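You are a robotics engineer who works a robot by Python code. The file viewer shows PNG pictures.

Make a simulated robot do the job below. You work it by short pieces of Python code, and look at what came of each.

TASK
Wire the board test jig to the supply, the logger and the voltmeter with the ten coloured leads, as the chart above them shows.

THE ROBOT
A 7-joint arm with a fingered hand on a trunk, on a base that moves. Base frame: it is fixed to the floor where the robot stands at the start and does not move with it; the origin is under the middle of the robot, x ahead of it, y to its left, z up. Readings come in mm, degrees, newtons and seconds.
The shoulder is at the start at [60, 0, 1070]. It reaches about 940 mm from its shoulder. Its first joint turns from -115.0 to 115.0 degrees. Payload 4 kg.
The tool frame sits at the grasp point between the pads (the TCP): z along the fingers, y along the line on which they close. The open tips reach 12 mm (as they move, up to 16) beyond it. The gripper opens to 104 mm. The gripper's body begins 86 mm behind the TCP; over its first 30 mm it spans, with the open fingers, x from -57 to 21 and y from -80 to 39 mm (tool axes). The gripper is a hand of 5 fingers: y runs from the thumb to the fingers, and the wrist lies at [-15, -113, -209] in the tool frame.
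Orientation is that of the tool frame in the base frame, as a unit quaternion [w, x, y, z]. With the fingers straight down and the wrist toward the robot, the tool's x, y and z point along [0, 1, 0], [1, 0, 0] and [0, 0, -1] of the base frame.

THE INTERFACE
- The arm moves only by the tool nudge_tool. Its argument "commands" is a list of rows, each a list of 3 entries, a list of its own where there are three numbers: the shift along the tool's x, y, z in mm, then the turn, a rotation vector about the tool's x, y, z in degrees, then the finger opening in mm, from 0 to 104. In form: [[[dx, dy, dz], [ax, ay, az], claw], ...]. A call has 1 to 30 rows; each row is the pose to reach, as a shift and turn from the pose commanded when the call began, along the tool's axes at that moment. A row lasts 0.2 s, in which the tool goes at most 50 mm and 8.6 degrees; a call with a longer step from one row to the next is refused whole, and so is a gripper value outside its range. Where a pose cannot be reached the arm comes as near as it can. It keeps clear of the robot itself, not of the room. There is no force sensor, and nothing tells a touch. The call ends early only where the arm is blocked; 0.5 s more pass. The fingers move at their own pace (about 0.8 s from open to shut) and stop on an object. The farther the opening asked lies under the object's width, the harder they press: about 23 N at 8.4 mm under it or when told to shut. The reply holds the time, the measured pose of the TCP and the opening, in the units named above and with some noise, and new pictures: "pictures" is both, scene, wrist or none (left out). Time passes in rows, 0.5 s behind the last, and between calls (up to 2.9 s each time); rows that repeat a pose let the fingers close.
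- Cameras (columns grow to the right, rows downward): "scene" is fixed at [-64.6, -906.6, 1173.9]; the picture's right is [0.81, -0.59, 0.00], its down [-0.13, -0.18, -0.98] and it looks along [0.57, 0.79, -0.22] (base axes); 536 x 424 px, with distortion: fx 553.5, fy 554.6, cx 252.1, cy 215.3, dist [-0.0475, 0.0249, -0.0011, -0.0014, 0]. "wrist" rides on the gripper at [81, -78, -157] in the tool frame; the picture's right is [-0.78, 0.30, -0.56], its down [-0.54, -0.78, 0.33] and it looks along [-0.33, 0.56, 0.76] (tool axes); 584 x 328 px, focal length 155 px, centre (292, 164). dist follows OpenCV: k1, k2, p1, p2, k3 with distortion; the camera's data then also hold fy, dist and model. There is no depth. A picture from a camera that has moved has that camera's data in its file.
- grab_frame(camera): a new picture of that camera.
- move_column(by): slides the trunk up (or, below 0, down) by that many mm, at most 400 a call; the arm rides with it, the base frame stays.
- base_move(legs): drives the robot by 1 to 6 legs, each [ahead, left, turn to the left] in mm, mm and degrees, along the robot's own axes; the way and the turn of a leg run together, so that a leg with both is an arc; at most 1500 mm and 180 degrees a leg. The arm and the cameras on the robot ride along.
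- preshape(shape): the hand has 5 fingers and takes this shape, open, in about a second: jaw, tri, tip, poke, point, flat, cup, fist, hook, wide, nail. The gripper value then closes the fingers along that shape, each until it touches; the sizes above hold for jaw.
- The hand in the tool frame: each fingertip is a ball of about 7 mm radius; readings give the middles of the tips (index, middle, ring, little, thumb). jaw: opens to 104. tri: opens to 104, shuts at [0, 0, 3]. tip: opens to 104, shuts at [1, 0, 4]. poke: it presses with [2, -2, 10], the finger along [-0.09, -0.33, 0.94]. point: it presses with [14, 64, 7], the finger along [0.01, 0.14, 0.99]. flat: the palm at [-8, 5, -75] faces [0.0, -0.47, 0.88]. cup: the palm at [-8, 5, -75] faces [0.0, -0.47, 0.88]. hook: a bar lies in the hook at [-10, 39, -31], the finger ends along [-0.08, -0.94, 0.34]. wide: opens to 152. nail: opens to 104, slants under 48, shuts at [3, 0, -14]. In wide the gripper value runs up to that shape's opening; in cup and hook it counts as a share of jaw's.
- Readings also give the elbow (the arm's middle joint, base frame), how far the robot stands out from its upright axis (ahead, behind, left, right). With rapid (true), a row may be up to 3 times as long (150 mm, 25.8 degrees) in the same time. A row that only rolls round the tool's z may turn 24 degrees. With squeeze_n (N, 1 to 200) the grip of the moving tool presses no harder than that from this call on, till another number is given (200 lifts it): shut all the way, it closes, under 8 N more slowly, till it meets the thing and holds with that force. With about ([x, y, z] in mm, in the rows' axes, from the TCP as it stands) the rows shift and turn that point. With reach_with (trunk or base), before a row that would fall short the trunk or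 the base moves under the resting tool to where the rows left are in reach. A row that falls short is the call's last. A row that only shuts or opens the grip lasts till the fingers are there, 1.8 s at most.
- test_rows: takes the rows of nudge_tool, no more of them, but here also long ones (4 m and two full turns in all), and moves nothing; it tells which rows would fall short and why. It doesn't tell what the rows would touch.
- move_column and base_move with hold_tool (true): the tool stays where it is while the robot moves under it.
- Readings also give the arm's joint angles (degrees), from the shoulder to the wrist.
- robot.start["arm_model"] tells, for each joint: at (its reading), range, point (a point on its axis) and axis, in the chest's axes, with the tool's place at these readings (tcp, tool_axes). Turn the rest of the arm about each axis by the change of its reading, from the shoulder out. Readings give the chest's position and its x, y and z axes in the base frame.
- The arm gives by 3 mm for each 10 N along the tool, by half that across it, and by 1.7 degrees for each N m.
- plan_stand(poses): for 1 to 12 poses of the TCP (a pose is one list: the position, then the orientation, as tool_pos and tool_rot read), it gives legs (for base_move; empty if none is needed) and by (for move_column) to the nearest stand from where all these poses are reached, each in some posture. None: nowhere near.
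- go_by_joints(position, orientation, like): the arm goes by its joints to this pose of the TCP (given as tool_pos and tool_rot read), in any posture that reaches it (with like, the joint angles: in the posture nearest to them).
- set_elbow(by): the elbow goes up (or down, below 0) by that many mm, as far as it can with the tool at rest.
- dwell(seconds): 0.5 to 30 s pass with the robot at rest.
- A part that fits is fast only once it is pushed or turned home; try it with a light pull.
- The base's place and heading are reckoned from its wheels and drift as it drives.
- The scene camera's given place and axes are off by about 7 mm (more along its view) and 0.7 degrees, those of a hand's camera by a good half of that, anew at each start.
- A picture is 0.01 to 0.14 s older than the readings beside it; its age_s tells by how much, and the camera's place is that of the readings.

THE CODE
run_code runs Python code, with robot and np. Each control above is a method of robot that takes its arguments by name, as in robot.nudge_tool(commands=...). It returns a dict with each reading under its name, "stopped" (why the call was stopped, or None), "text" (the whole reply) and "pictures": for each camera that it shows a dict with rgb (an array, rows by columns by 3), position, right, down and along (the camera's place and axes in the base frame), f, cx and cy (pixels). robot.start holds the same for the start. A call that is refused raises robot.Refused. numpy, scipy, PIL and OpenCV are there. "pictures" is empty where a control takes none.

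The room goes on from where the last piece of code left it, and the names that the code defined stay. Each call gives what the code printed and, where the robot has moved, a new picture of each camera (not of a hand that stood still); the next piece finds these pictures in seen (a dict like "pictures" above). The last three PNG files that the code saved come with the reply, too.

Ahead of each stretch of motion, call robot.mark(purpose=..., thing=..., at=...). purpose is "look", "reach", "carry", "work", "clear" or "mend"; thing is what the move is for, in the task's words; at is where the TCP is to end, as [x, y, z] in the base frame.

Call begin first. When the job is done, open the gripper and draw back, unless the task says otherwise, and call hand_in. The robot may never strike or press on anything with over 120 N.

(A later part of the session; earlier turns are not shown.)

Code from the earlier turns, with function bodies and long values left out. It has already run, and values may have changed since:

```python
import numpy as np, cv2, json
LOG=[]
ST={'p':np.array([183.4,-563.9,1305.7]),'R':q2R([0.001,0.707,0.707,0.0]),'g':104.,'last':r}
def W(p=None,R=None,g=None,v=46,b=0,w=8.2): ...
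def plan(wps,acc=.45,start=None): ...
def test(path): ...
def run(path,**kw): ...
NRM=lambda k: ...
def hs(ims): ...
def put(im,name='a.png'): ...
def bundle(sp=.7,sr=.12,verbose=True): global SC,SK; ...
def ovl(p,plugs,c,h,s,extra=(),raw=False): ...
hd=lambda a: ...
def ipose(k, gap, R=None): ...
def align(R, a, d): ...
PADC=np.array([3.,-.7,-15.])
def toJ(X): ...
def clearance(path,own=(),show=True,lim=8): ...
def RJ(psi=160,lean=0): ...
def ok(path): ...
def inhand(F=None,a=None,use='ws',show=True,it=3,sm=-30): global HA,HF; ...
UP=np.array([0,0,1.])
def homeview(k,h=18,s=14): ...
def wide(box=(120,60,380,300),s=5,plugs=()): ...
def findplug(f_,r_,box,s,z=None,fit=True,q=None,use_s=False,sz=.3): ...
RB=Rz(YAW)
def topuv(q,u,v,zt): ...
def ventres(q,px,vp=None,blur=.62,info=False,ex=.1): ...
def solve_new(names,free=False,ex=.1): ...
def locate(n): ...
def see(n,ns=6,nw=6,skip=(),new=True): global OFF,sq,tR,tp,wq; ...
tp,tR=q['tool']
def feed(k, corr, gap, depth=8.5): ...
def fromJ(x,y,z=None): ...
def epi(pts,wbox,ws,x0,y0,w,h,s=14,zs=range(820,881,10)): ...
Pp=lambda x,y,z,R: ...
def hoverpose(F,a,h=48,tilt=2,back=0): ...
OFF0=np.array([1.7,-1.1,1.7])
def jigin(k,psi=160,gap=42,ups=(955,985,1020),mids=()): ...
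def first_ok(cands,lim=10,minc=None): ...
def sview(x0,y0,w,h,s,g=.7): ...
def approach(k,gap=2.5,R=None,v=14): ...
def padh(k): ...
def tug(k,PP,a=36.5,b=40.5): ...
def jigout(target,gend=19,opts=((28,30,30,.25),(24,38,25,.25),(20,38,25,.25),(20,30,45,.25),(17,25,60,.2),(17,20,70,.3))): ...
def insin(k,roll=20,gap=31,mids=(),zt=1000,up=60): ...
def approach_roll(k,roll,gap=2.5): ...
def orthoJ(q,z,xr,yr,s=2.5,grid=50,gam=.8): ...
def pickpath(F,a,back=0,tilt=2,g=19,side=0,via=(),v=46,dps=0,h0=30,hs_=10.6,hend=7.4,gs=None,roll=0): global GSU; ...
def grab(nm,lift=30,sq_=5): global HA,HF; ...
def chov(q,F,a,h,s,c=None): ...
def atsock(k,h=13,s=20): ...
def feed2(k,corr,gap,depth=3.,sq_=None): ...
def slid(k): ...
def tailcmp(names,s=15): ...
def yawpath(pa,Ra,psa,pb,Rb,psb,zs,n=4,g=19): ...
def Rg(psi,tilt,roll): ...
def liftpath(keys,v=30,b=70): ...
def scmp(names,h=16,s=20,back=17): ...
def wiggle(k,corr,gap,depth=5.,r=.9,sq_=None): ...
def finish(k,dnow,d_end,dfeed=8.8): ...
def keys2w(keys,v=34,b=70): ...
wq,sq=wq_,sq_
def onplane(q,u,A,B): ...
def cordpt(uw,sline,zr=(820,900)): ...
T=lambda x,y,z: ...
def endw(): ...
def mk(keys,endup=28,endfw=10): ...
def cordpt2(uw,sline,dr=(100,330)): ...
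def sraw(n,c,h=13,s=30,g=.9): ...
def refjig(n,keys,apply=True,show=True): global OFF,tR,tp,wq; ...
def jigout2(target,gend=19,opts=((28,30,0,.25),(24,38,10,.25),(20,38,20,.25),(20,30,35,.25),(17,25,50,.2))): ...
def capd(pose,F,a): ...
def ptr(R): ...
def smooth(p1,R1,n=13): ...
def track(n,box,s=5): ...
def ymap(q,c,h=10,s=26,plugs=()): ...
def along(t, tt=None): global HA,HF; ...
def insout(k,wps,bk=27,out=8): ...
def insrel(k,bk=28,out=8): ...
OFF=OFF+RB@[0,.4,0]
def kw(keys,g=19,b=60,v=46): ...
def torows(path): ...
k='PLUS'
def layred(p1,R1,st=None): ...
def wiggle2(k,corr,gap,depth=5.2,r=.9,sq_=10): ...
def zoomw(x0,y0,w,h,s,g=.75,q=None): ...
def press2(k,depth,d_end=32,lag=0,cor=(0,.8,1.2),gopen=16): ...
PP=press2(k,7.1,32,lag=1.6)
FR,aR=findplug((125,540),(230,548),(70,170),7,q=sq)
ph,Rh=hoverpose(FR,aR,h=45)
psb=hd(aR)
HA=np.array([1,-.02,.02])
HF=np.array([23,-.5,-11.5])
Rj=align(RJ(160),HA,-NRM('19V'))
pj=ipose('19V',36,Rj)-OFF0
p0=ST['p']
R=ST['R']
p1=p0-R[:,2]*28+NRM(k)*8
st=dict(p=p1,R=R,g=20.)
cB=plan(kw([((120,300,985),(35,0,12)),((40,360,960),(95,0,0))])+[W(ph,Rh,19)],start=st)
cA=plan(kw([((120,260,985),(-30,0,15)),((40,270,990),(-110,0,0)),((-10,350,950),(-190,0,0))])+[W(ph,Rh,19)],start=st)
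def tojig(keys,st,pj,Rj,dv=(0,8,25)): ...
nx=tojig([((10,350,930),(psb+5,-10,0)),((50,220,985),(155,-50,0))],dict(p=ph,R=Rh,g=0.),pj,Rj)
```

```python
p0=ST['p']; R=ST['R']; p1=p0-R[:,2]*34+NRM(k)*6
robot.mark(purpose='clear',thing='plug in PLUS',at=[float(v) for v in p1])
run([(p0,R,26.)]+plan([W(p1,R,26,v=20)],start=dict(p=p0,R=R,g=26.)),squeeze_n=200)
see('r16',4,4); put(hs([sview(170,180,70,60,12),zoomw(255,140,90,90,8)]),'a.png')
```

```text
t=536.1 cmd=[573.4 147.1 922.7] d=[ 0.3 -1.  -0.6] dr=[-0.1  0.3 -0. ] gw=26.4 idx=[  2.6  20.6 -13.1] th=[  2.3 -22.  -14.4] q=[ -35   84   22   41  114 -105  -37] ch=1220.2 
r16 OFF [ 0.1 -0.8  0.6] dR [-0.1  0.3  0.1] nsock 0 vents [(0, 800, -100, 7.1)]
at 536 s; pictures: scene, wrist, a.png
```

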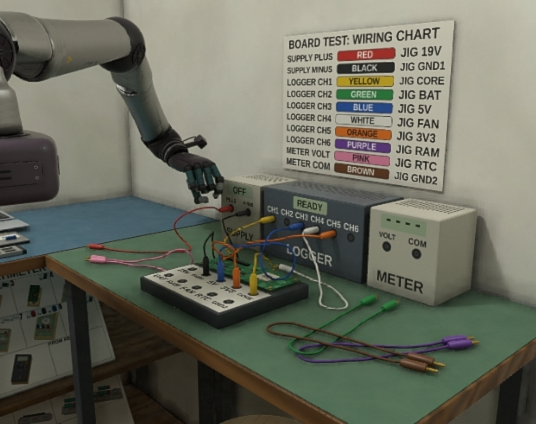

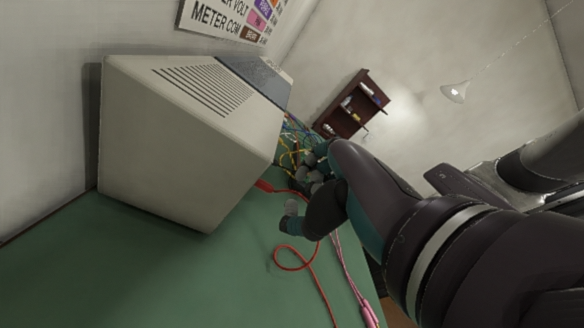

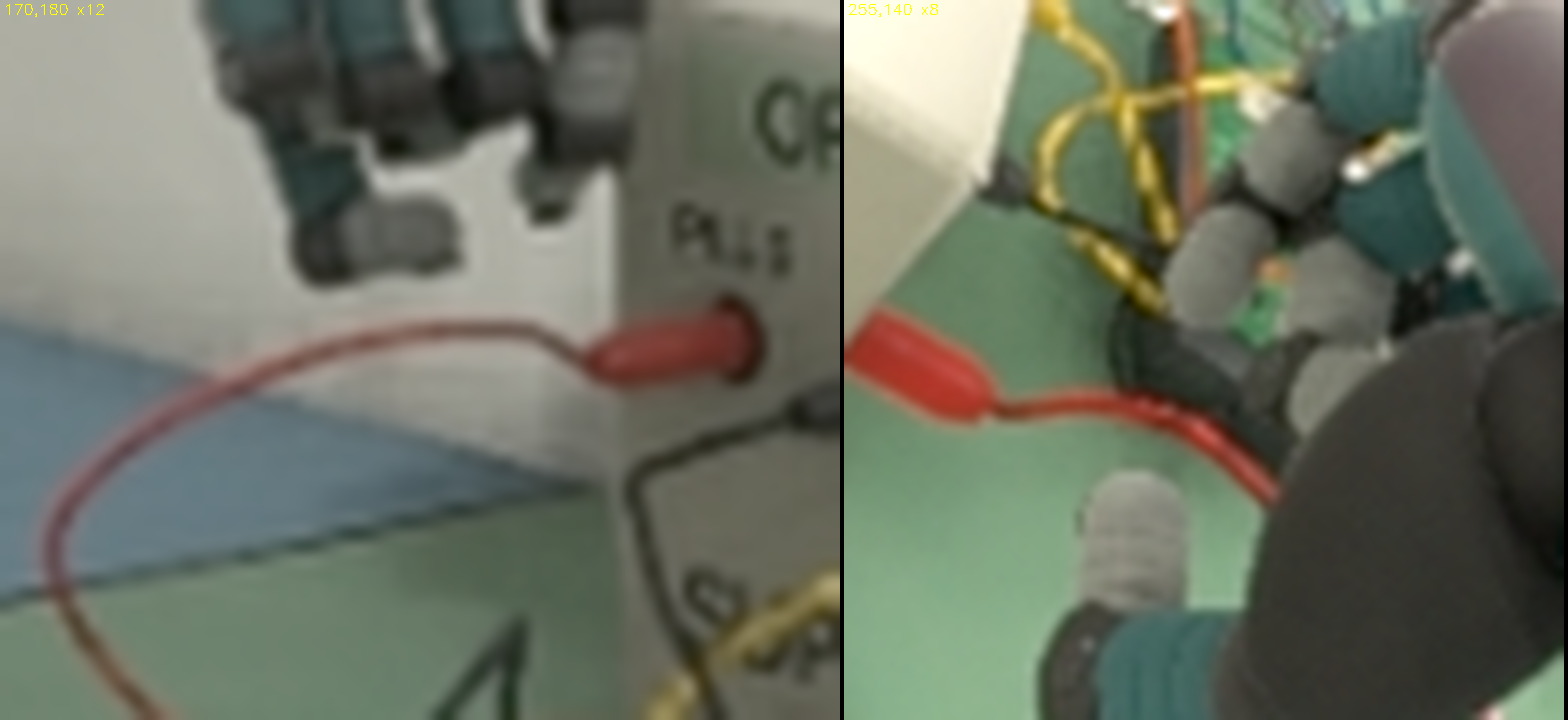

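```python
path=plan(kw([((120,300,985),(35,0,12)),((40,360,960),(95,0,0))])+[W(ph,Rh,19)]); ok(path)
robot.mark(purpose='reach',thing='second red plug',at=[float(v) for v in ph-UP*38])
run(path)
see('r17',6,8); put(wide((150,40,450,328),4),'a.png'); put(sview(70,170,220,130,7),'b.png')
```

```text
t=540.9 cmd=[350.9 278.  848.6] d=[ 1.2 -0.1  2.1] dr=[-0.1  0.6 -0.2] gw=19.3 idx=[  3.   16.5 -13.4] th=[  1.8 -18.4 -15.2] q=[-25  65  32 112  35 -38 -45] ch=1219.1 
r17 OFF [-0.9  0.3  2.9] dR [ 0.2  0.5 -0.1] nsock 0 vents []
at 541 s; pictures: scene, wrist, a.png, b.png
```

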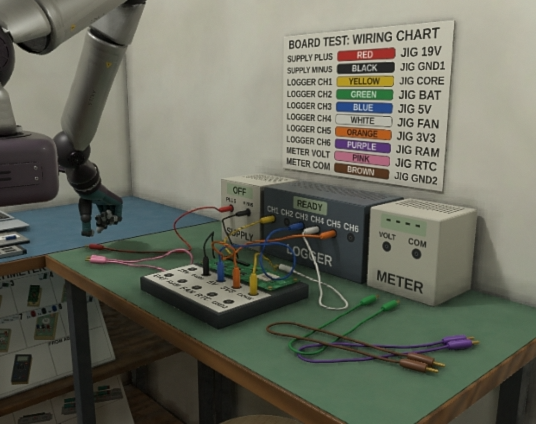

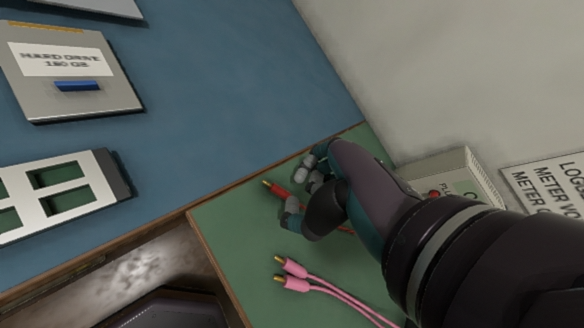

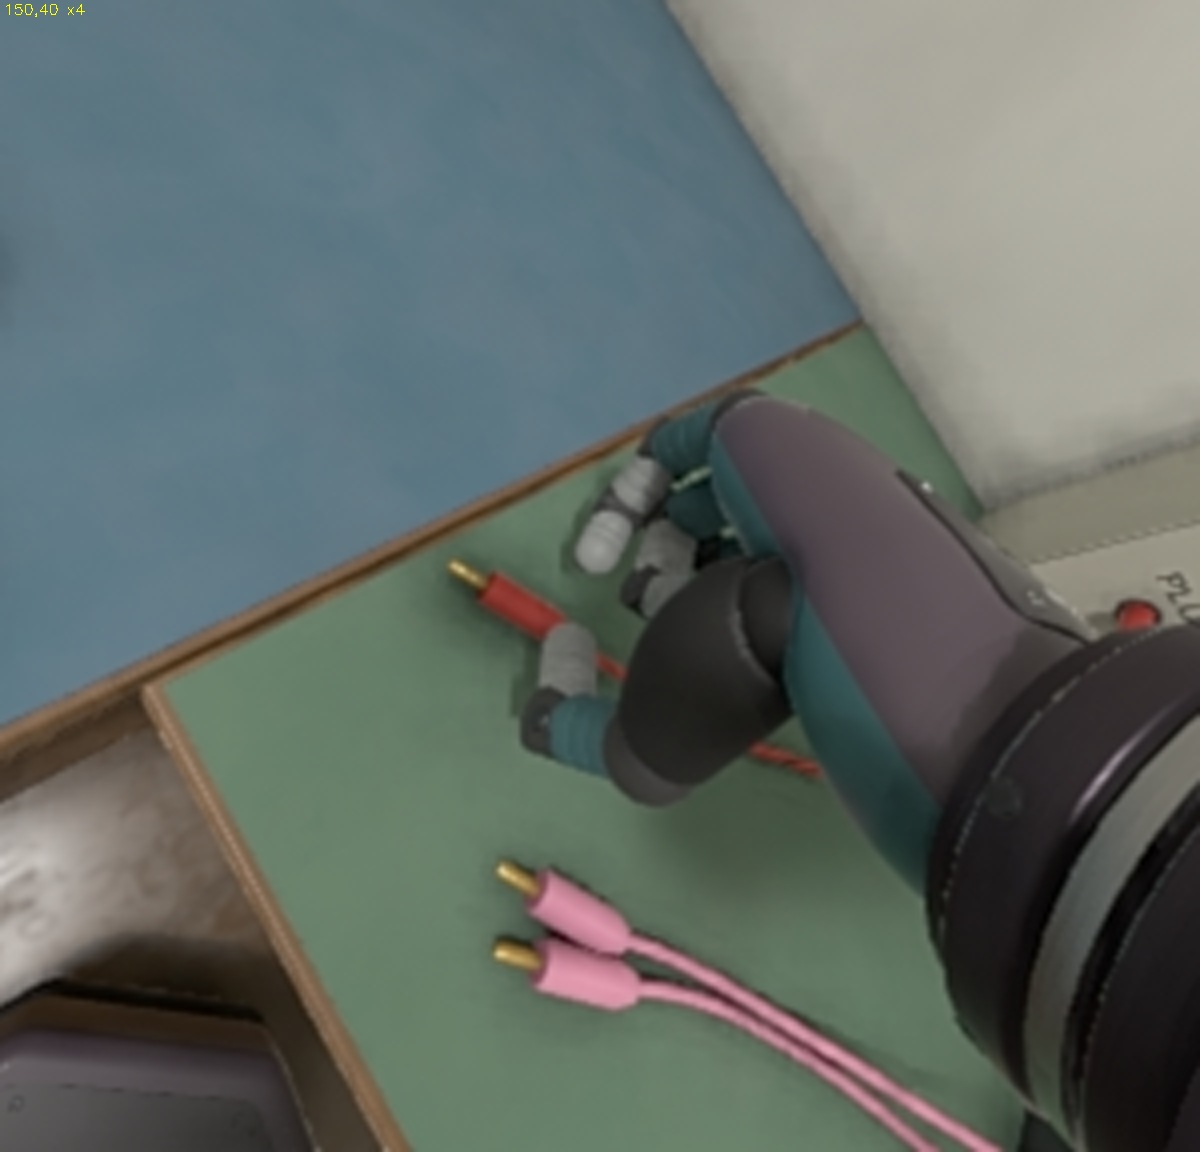

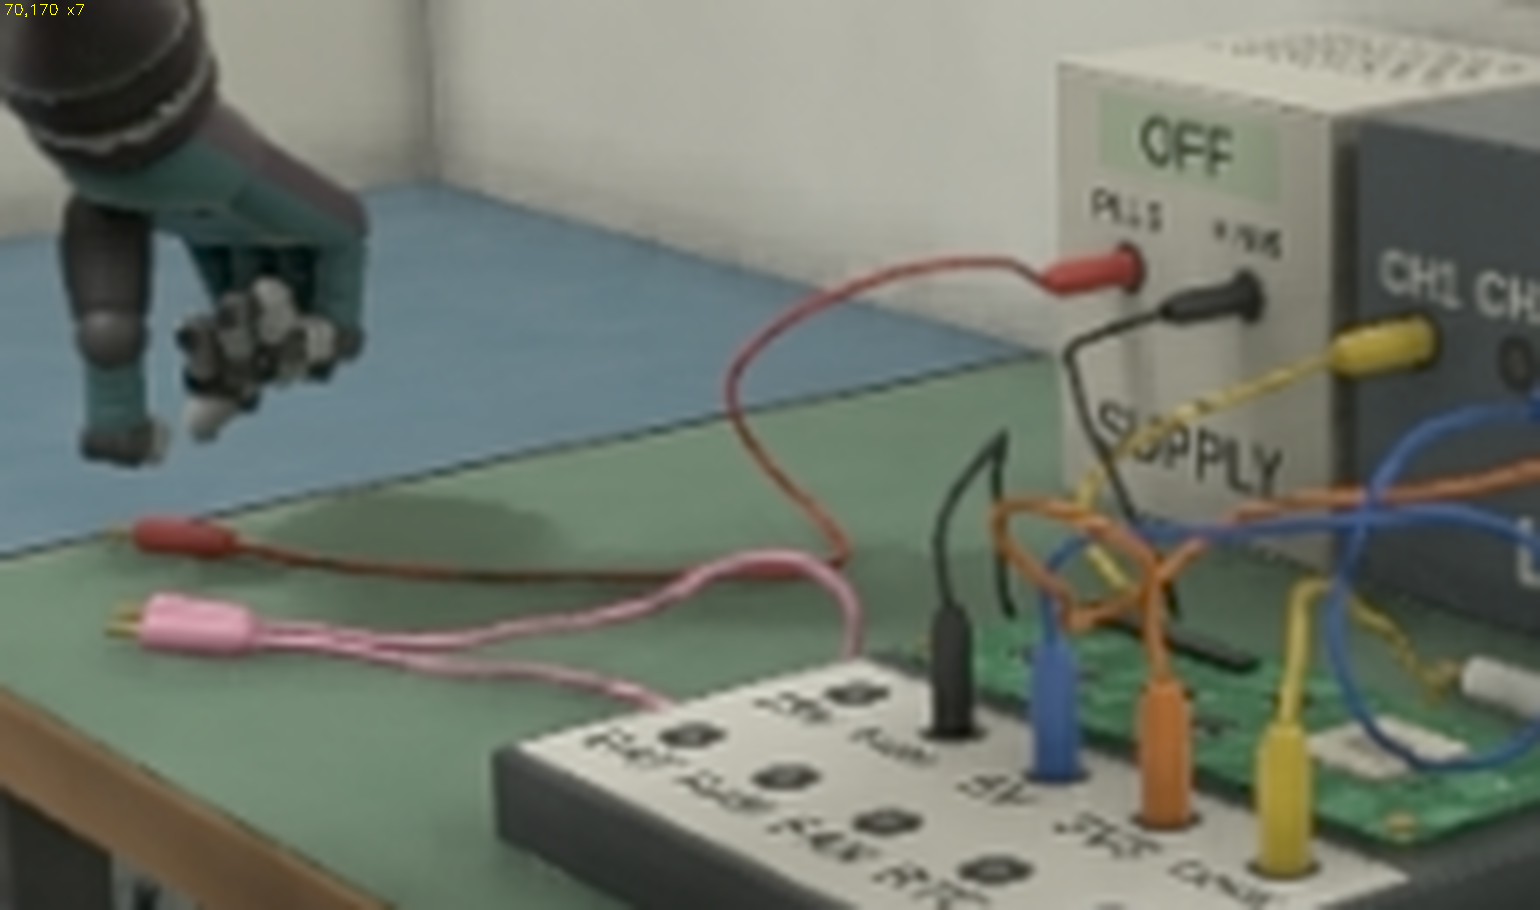

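```python
FP1,aP1=findplug((540,892),(632,942),(150,40),4); FP2,aP2=findplug((540,963),(640,992),(150,40),4); print(toJ(FP1),toJ(FP2))
F,a=findplug((487,587),(575,640),(150,40),4); print(toJ(F))
put(hs([ovl(wq,[(F,a)],F-10*a,26,12),ovl(sq,[(F,a)],F-10*a,20,15)]),'c.png')
OFF=OFF-UP*.3
pth=pickpath(F,a,g=19,gs=20.5,roll=-3,hend=7.4); ok(pth)
robot.mark(purpose='reach',thing='second red plug',at=[float(v) for v in pth[-1][0]])
run(pth)
robot.mark(purpose='carry',thing='red lead plug to jig 19V',at=[float(v) for v in pj-UP*48])
grab('r18'); o=inhand()
```

```text
F [315.89 205.66 826.28] hd 123.2 az 0.002 [15.2]
F [308.22 189.77 826.38] hd 132.4 az -0.003 [17.0]
[-78.88 336.98 -19.77] [-88.12 321.95 -19.67]
F [342.26 296.82 826.32] hd 127.3 az -0.003 [9.3]
[-43.44 425.01 -19.73]
t=542.4 cmd=[356.7 278.6 810. ] d=[ 1.3 -0.1  2.9] dr=[ 0.2 -0.  -0.2] gw=19.7 idx=[  3.6  16.4 -13.6] th=[  1.8 -18.4 -15.2] q=[-27  70  29 106  36 -37 -45] ch=1219.2 
t=544.1 cmd=[356.7 278.6 810. ] d=[ 0.8 -0.1  3. ] dr=[-0.1  0.2 -0.2] gw=10.4 idx=[  3.7  10.9 -14.8] th=[  1.8 -13.1 -16.1] q=[-27  70  29 106  37 -36 -45] ch=1219.1 
t=545.4 cmd=[356.7 278.6 840. ] d=[ 0.6 -1.8  1.2] dr=[-0.1  0.4 -0.1] gw=8.3 idx=[  4.1  10.  -14.1] th=[  2.8 -13.2 -15.4] q=[-26  66  30 109  41 -35 -48] ch=1219.7 
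r18 OFF [-1.2 -1.2  1.7] dR [-0.1  0.3  0. ] nsock 0 vents []
HF [ 24.25  -1.32 -10.88] HA [ 1.   -0.02  0.08] tip [39.2  -1.59 -9.74] sd [0.39 0.25 0.64 0.38 0.52] [7.2, 9.2]
at 545 s; pictures: scene, wrist, c.png, a.png
```

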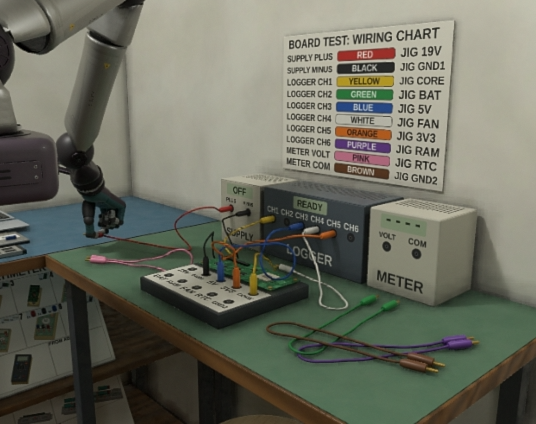

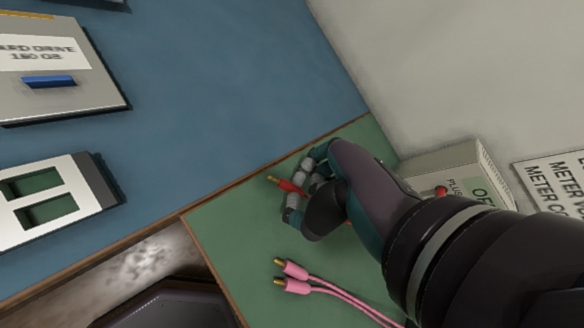

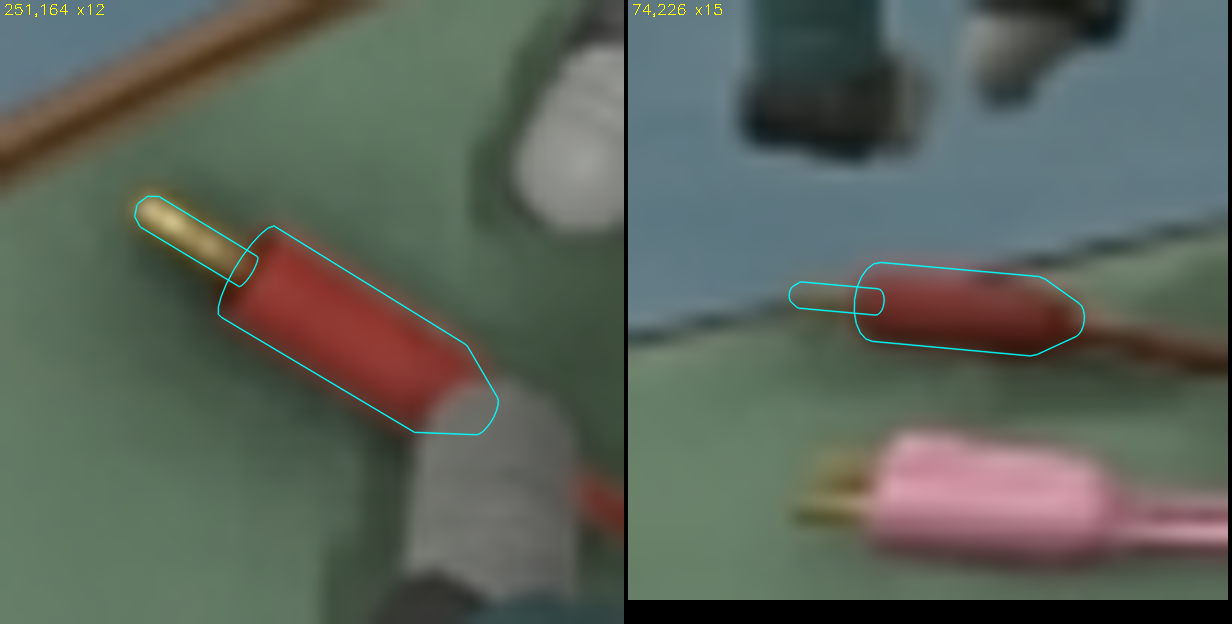

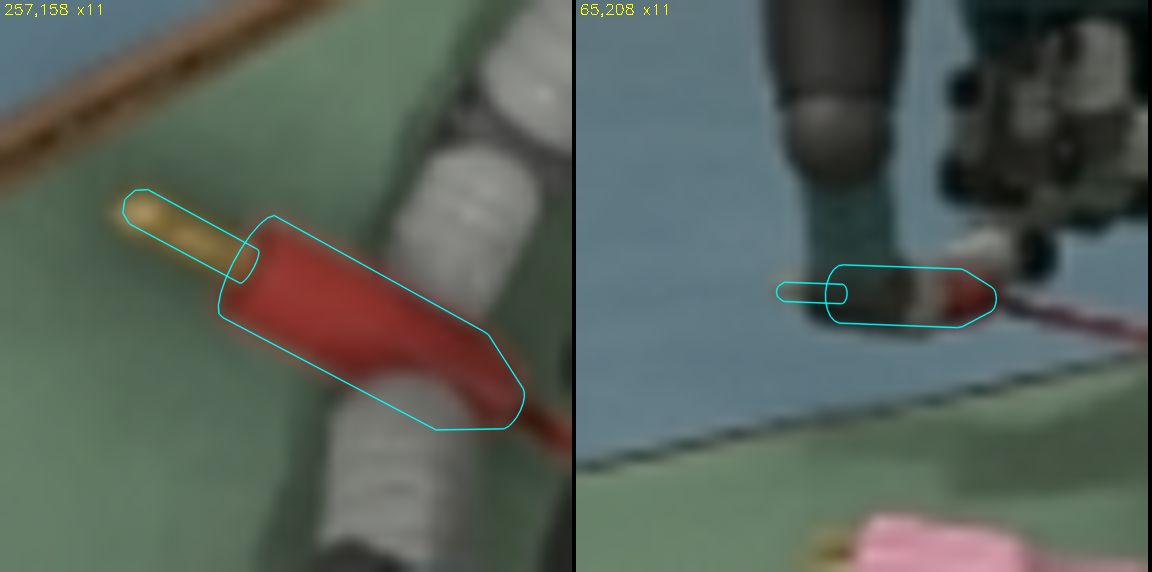

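```python
k='19V'; HA=np.array([1,-.02,.04]); HA/=np.linalg.norm(HA)
Rj=align(RJ(160),HA,-NRM(k)); pj=ipose(k,36,Rj)-OFF0
path=tojig([((5,355,930),(132,-10,0)),((30,220,985),(155,-50,0))],None,pj,Rj,(-2,10,28)); ok(path+[(pj-UP*48,Rj,0.)]); clearance(path,lim=14)
run(path,squeeze_n=9)
see('r19',10,8); sh=refjig('r19',('GND1','5V')); o=inhand(); put(hs([sview(140,200,120,100,8),wide((200,100,330,240),6)]),'c.png'); print(toJ(tp+tR@(HF+15*HA))-toJ(SK[k]))
```

```text
17 rows; near: {}
t=549.4 cmd=[429.4 -38.2 919.9] d=[ 0.6 -0.9  1.7] dr=[-0.3  0.4 -0.4] gw=6.8 idx=[  4.3   8.9 -14.6] th=[  3.4 -12.6 -16.1] q=[ -54   98  -19  128   40 -113  -44] ch=1219.4 
r19 OFF [-1.3 -1.1  0.9] dR [-0.2  0.4  0.1] nsock 2 vents []
r19 seated plugs seem shifted by y [-0.42  0.11]
OFF [-1.3 -1.   0.9]
HF [ 25.18  -1.06 -10.73] HA [ 1.   -0.04  0.01] tip [ 40.17  -1.66 -10.53] sd [0.49 0.18 0.34 0.29 0.52] [13.1, 5.8]
[-3.56  0.38 35.04]
at 549 s; pictures: scene, wrist, b.png, a.png, c.png
```

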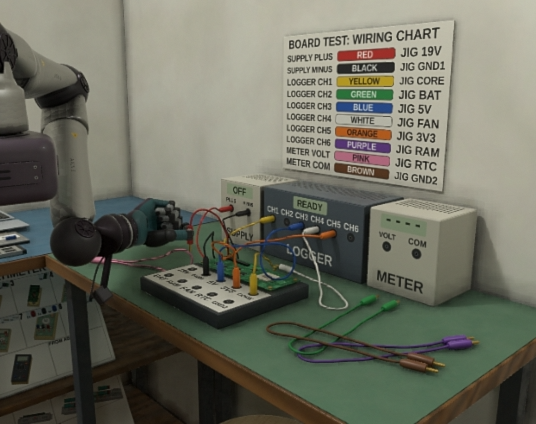

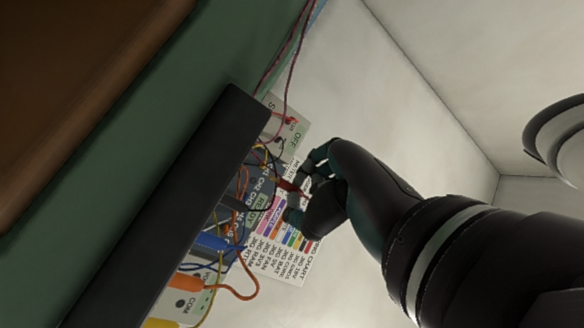

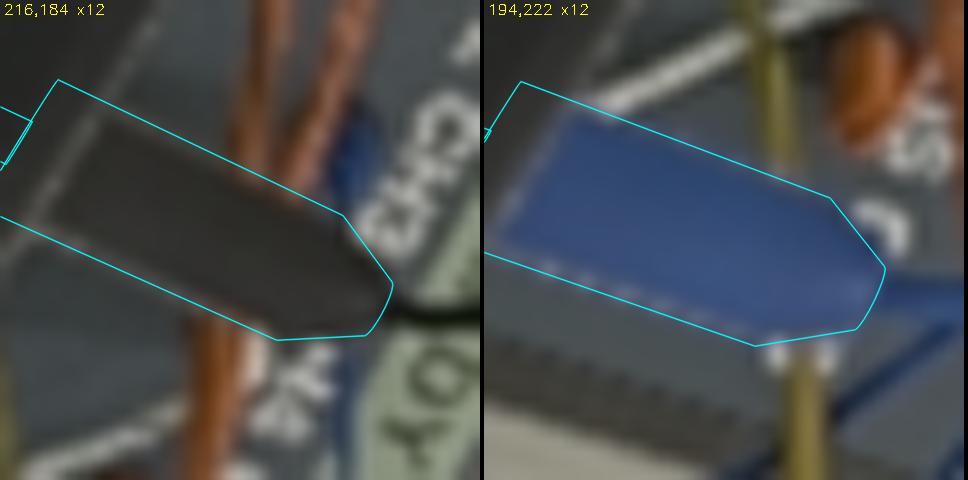

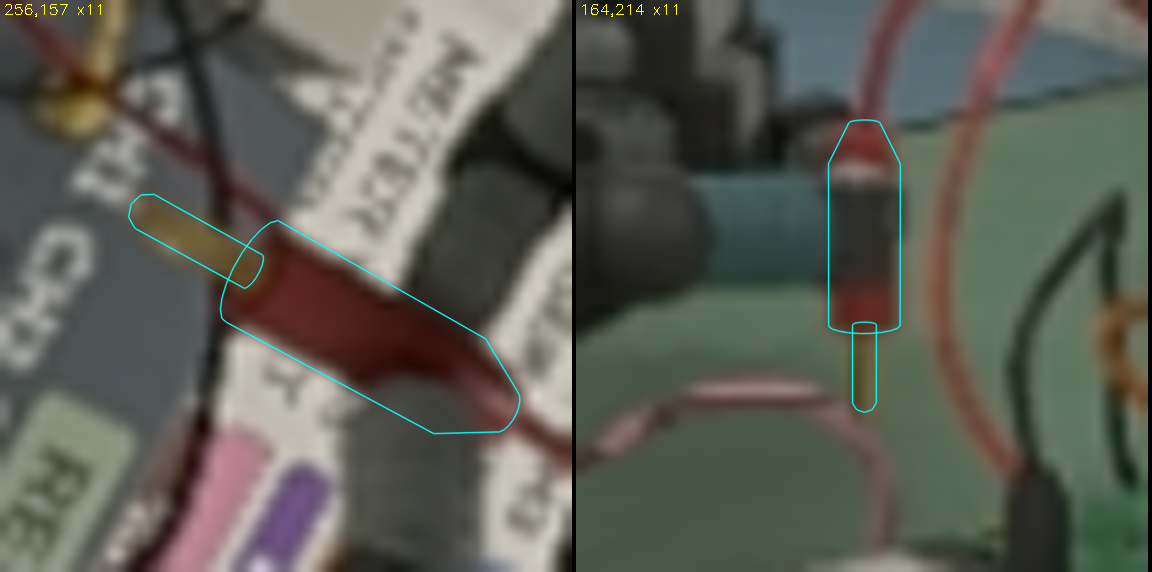

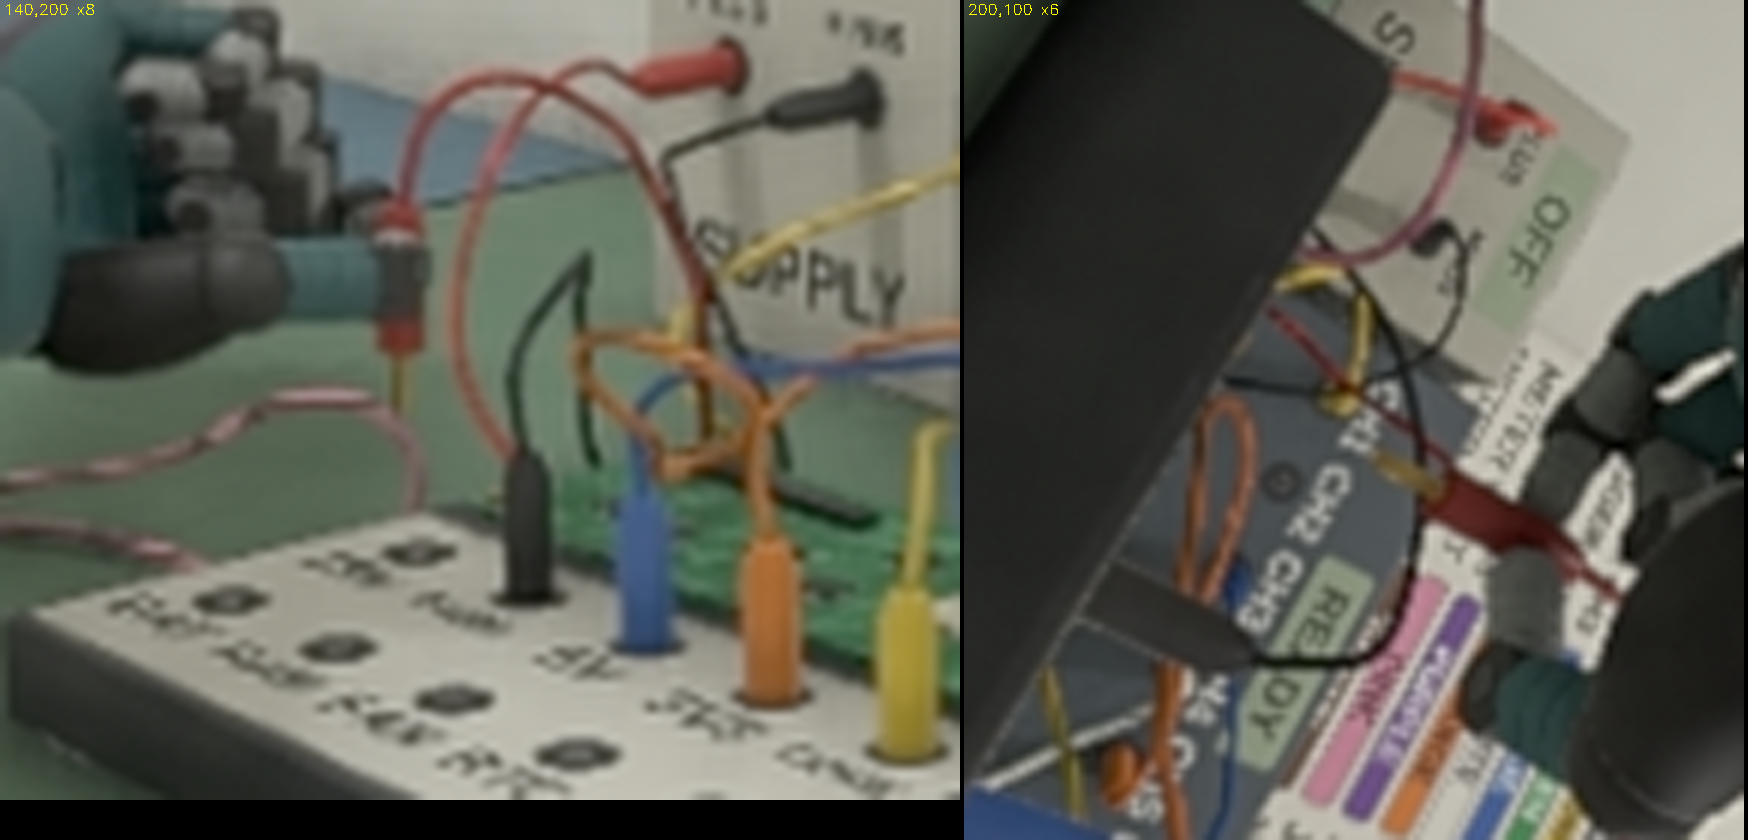

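```python
OFF=OFF+RB@[0,.4,0]
R=align(ST['R'],HA,-NRM(k)); print(test([(ipose(k,g_,R)-OFF,R,0.) for g_ in (20,10,2,-9)])[:150])
approach(k,2.5)
see('r20',12,1); atsock(k); put(sraw('r20',SK[k]+UP*6.7,10,28),'b.png')
```

```text
every row is in reach
fingertips at the last pose, as now bent (base frame): [[421.0, -27.0, 875.0], [375.0, -22.0, 888.0], [369.0, -22.0, 904.0], [36
4 rows; near: {}
t=550.7 cmd=[431.5 -39.2 888.4] d=[-0.5  0.2  1.6] dr=[ 0.2  0.3 -0.2] gw=6.7 idx=[  4.3   8.9 -14.6] th=[  2.5 -13.5 -15.2] q=[ -56  104  -19  121   46 -112  -42] ch=1219.6 
r20 OFF [-1.4  0.4  1.3] dR [0.1 0.1 0.1] nsock 0 vents []
tip-mouth [-0.03  1.02  2.95]
mouth px [268. 356.] tip px [261. 324.]
at 551 s; pictures: scene, wrist, a.png, b.png
```

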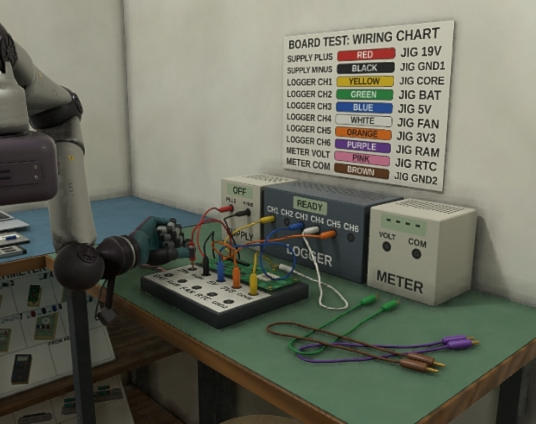

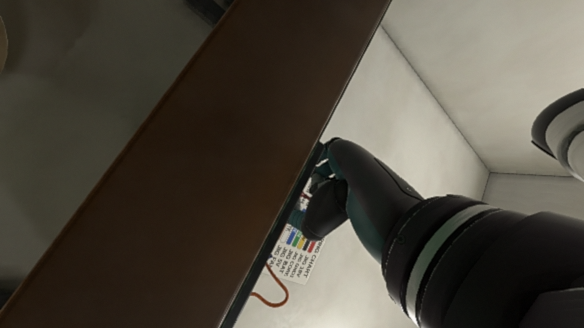

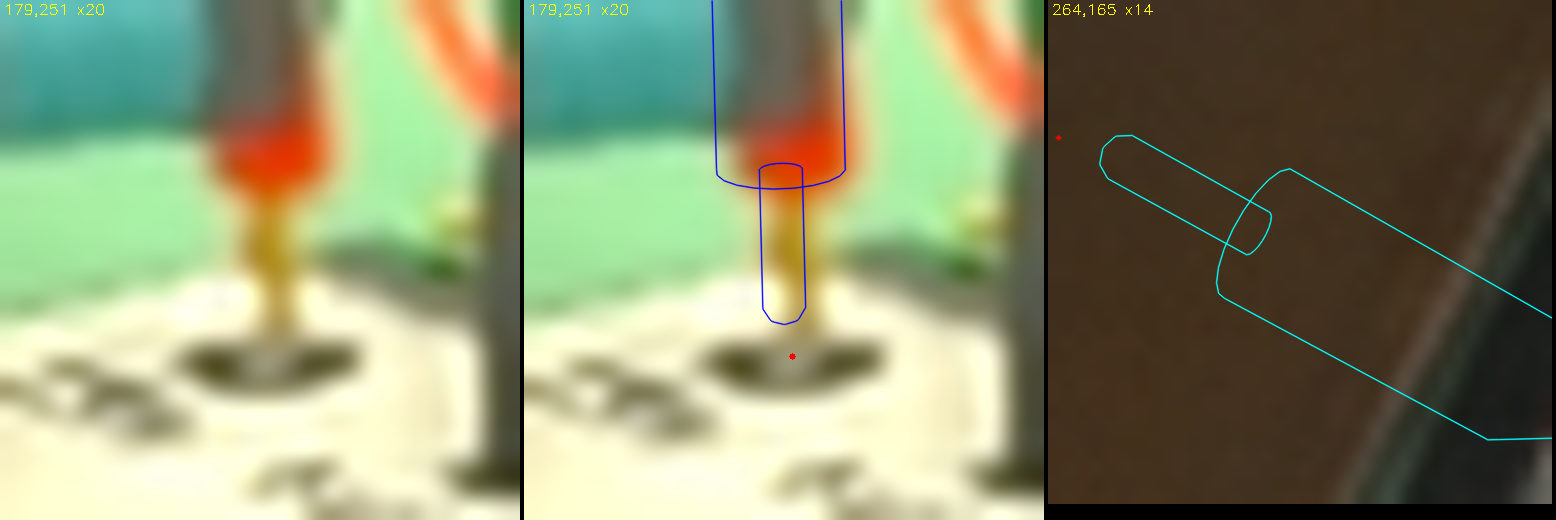

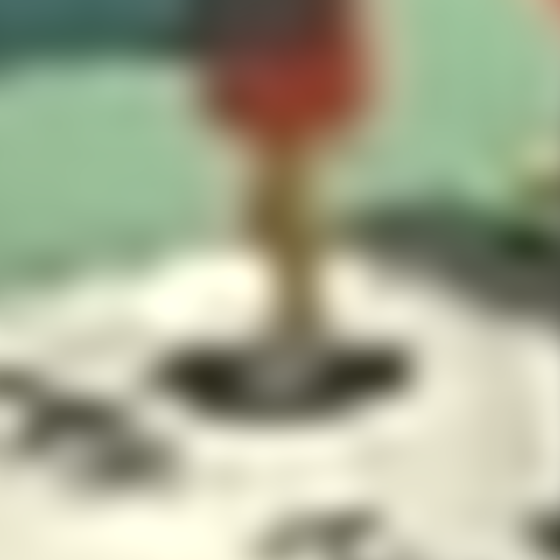

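```python
wiggle2(k,(-.8,0.05,0),2.2)
see('r21',12,1); put(hs([sraw(n,SK[k]+UP*6.7,10,28) for n in ('r20','r21')]),'a.png')
```

```text
t=552.5 cmd=[430.7 -39.2 881. ] d=[-0.5 -0.8  3.6] dr=[ 0.2  0.3 -0.2] gw=7.7 idx=[  5.    8.5 -14.9] th=[  1.1 -13.8 -14.9] q=[ -55  104  -18  120   45 -113  -44] ch=1220.6 
r21 OFF [-1.9 -0.1  2.3] dR [-0.   0.2  0.1] nsock 0 vents []
at 553 s; pictures: scene, wrist, a.png
```

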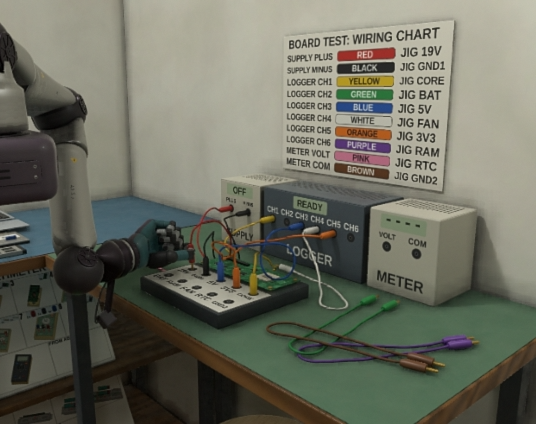

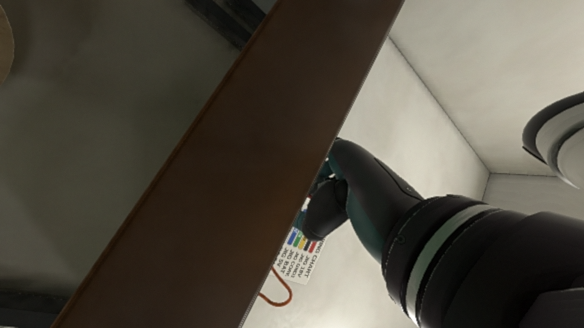

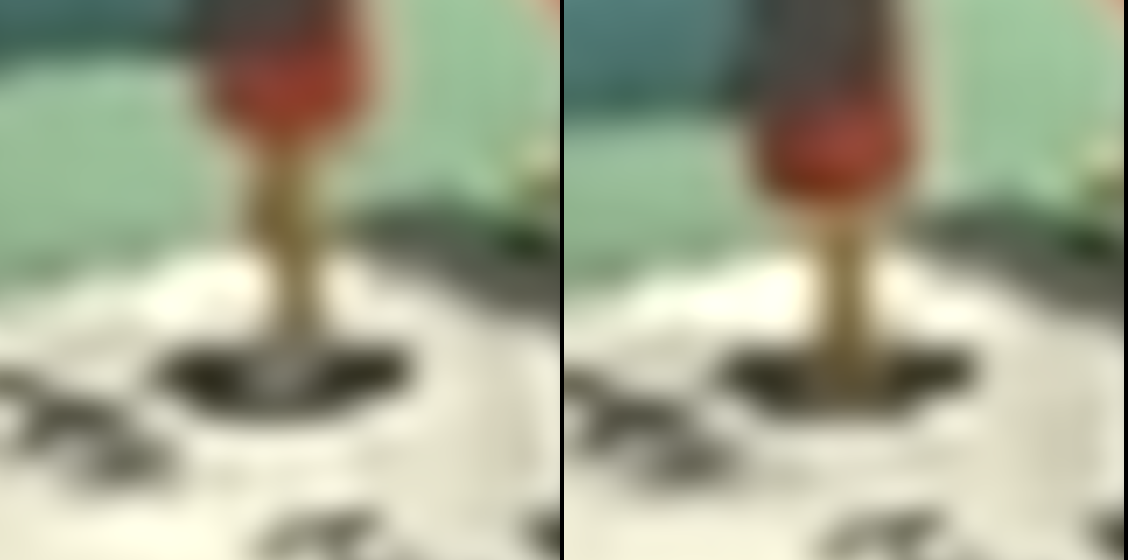

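```python
p=ST['p']+UP*33
robot.mark(purpose='mend',thing='red plug, off the rim of 19V',at=[float(v) for v in p])
run(plan([W(p,ST['R'],0,v=14)]),squeeze_n=9)
see('r22',16,10); sh=refjig('r22',('GND1','5V','3V3')); o=inhand(); print(toJ(tp+tR@(HF+15*HA))-toJ(SK[k]))
print(refjig('r19',('GND1','5V','3V3','CORE'),apply=False))
```

```text
t=553.8 cmd=[430.7 -39.2 914. ] d=[-0.5  0.3  0.7] dr=[ 0.1  0.4 -0.1] gw=7.2 idx=[  3.6   9.2 -14.3] th=[  2.5 -14.3 -15. ] q=[ -62  103  -22  125   49 -109  -37] ch=1221.1 
r22 OFF [-1.4 -0.3 -0.2] dR [0.2 0.3 0. ] nsock 0 vents []
r22 seated plugs seem shifted by y [0.04 0.24 0.77]
OFF [-1.3 -0.7 -0.2]
HF [24.15 -0.11 -9.52] HA [1.   0.   0.05] tip [39.13 -0.07 -8.76] sd [0.6  0.18 0.34 0.29 0.58] [13.2, 6.1]
[ 1.32  0.69 28.82]
r19 seated plugs seem shifted by y [-0.31  0.26  0.52  0.43]
[np.float64(-0.3132742756305437), np.float64(0.2558661391645734), np.float64(0.5197845625230959), np.float64(0.4253996986435869)]
at 554 s; pictures: scene, wrist, b.png, a.png
```

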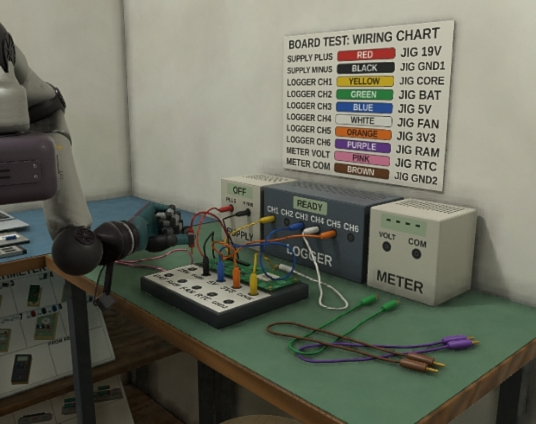

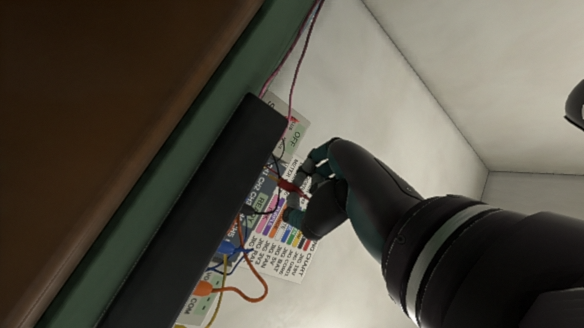

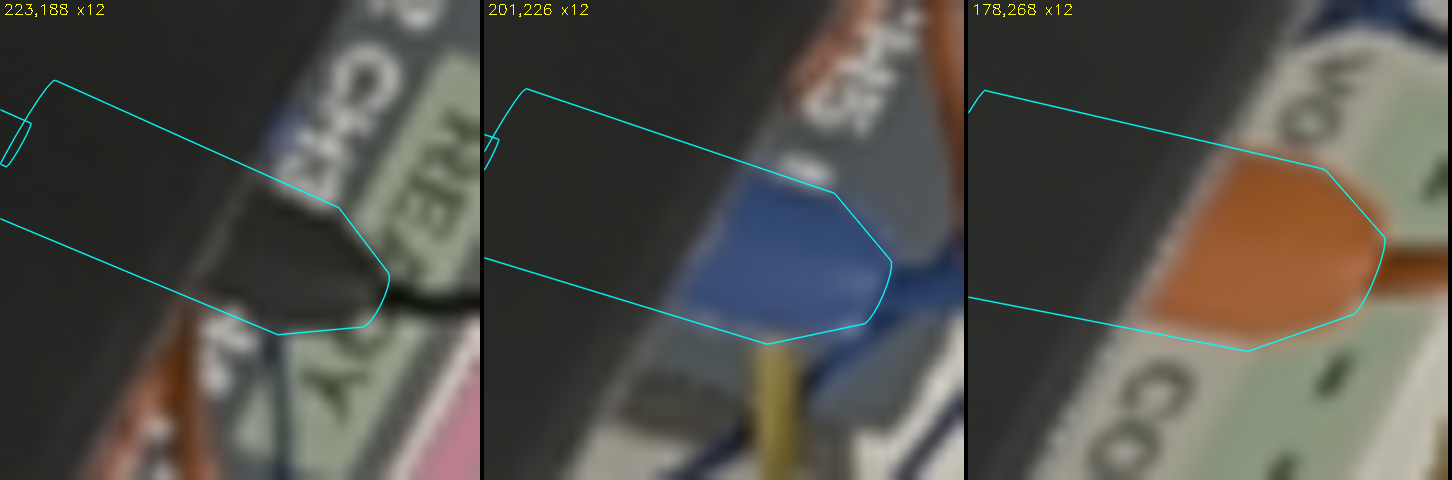

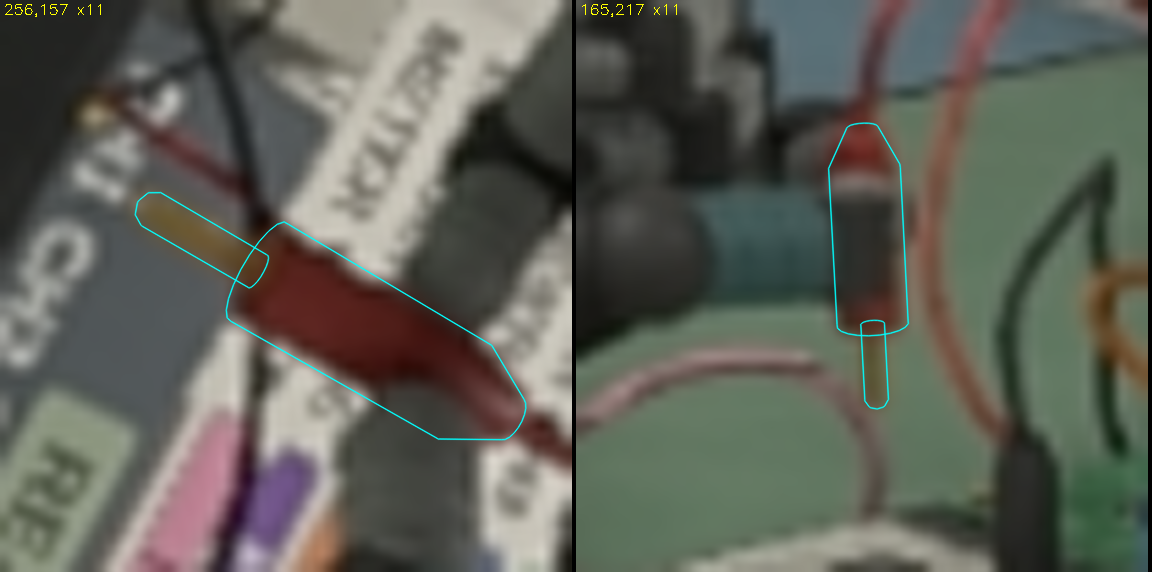

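```python
OFF=OFF+RB@[0,.25,.6]
R=align(ST['R'],HA,-NRM(k)); print(test([(ipose(k,g_,R)-OFF,R,0.) for g_ in (20,10,2,-9)])[:100]); clearance([(ipose(k,-9,R)-OFF,R,0.)],lim=10)
robot.mark(purpose='mend',thing='red lead plug to jig 19V, second try',at=[float(v) for v in ipose(k,2.5,R)])
approach(k,2.0)
see('r23',20,1); atsock(k); put(hs([sraw(n,SK[k]+UP*12,16,18) for n in ('r20','r21','r23')]),'b.png')
```

```text
every row is in reach
fingertips at the last pose, as now bent (base frame): [[421.0, -27.0, 874.0],
1 rows; near: {'GND1': (7.3, 0, (1, -30, -13))}
4 rows; near: {}
t=555.1 cmd=[431.2 -39.1 887. ] d=[-0.7 -0.7  1.1] dr=[-0.2  0.2 -0.2] gw=7.2 idx=[  3.6   9.2 -14.3] th=[  2.5 -14.3 -15. ] q=[ -62  105  -21  123   47 -106  -40] ch=1221.1 
r23 OFF [-1.4 -0.9  0.4] dR [-0.2  0.4  0. ] nsock 0 vents []
tip-mouth [-0.37 -0.54  2.07]
mouth px [268. 356.] tip px [268. 337.]
at 555 s; pictures: scene, wrist, a.png, b.png
```

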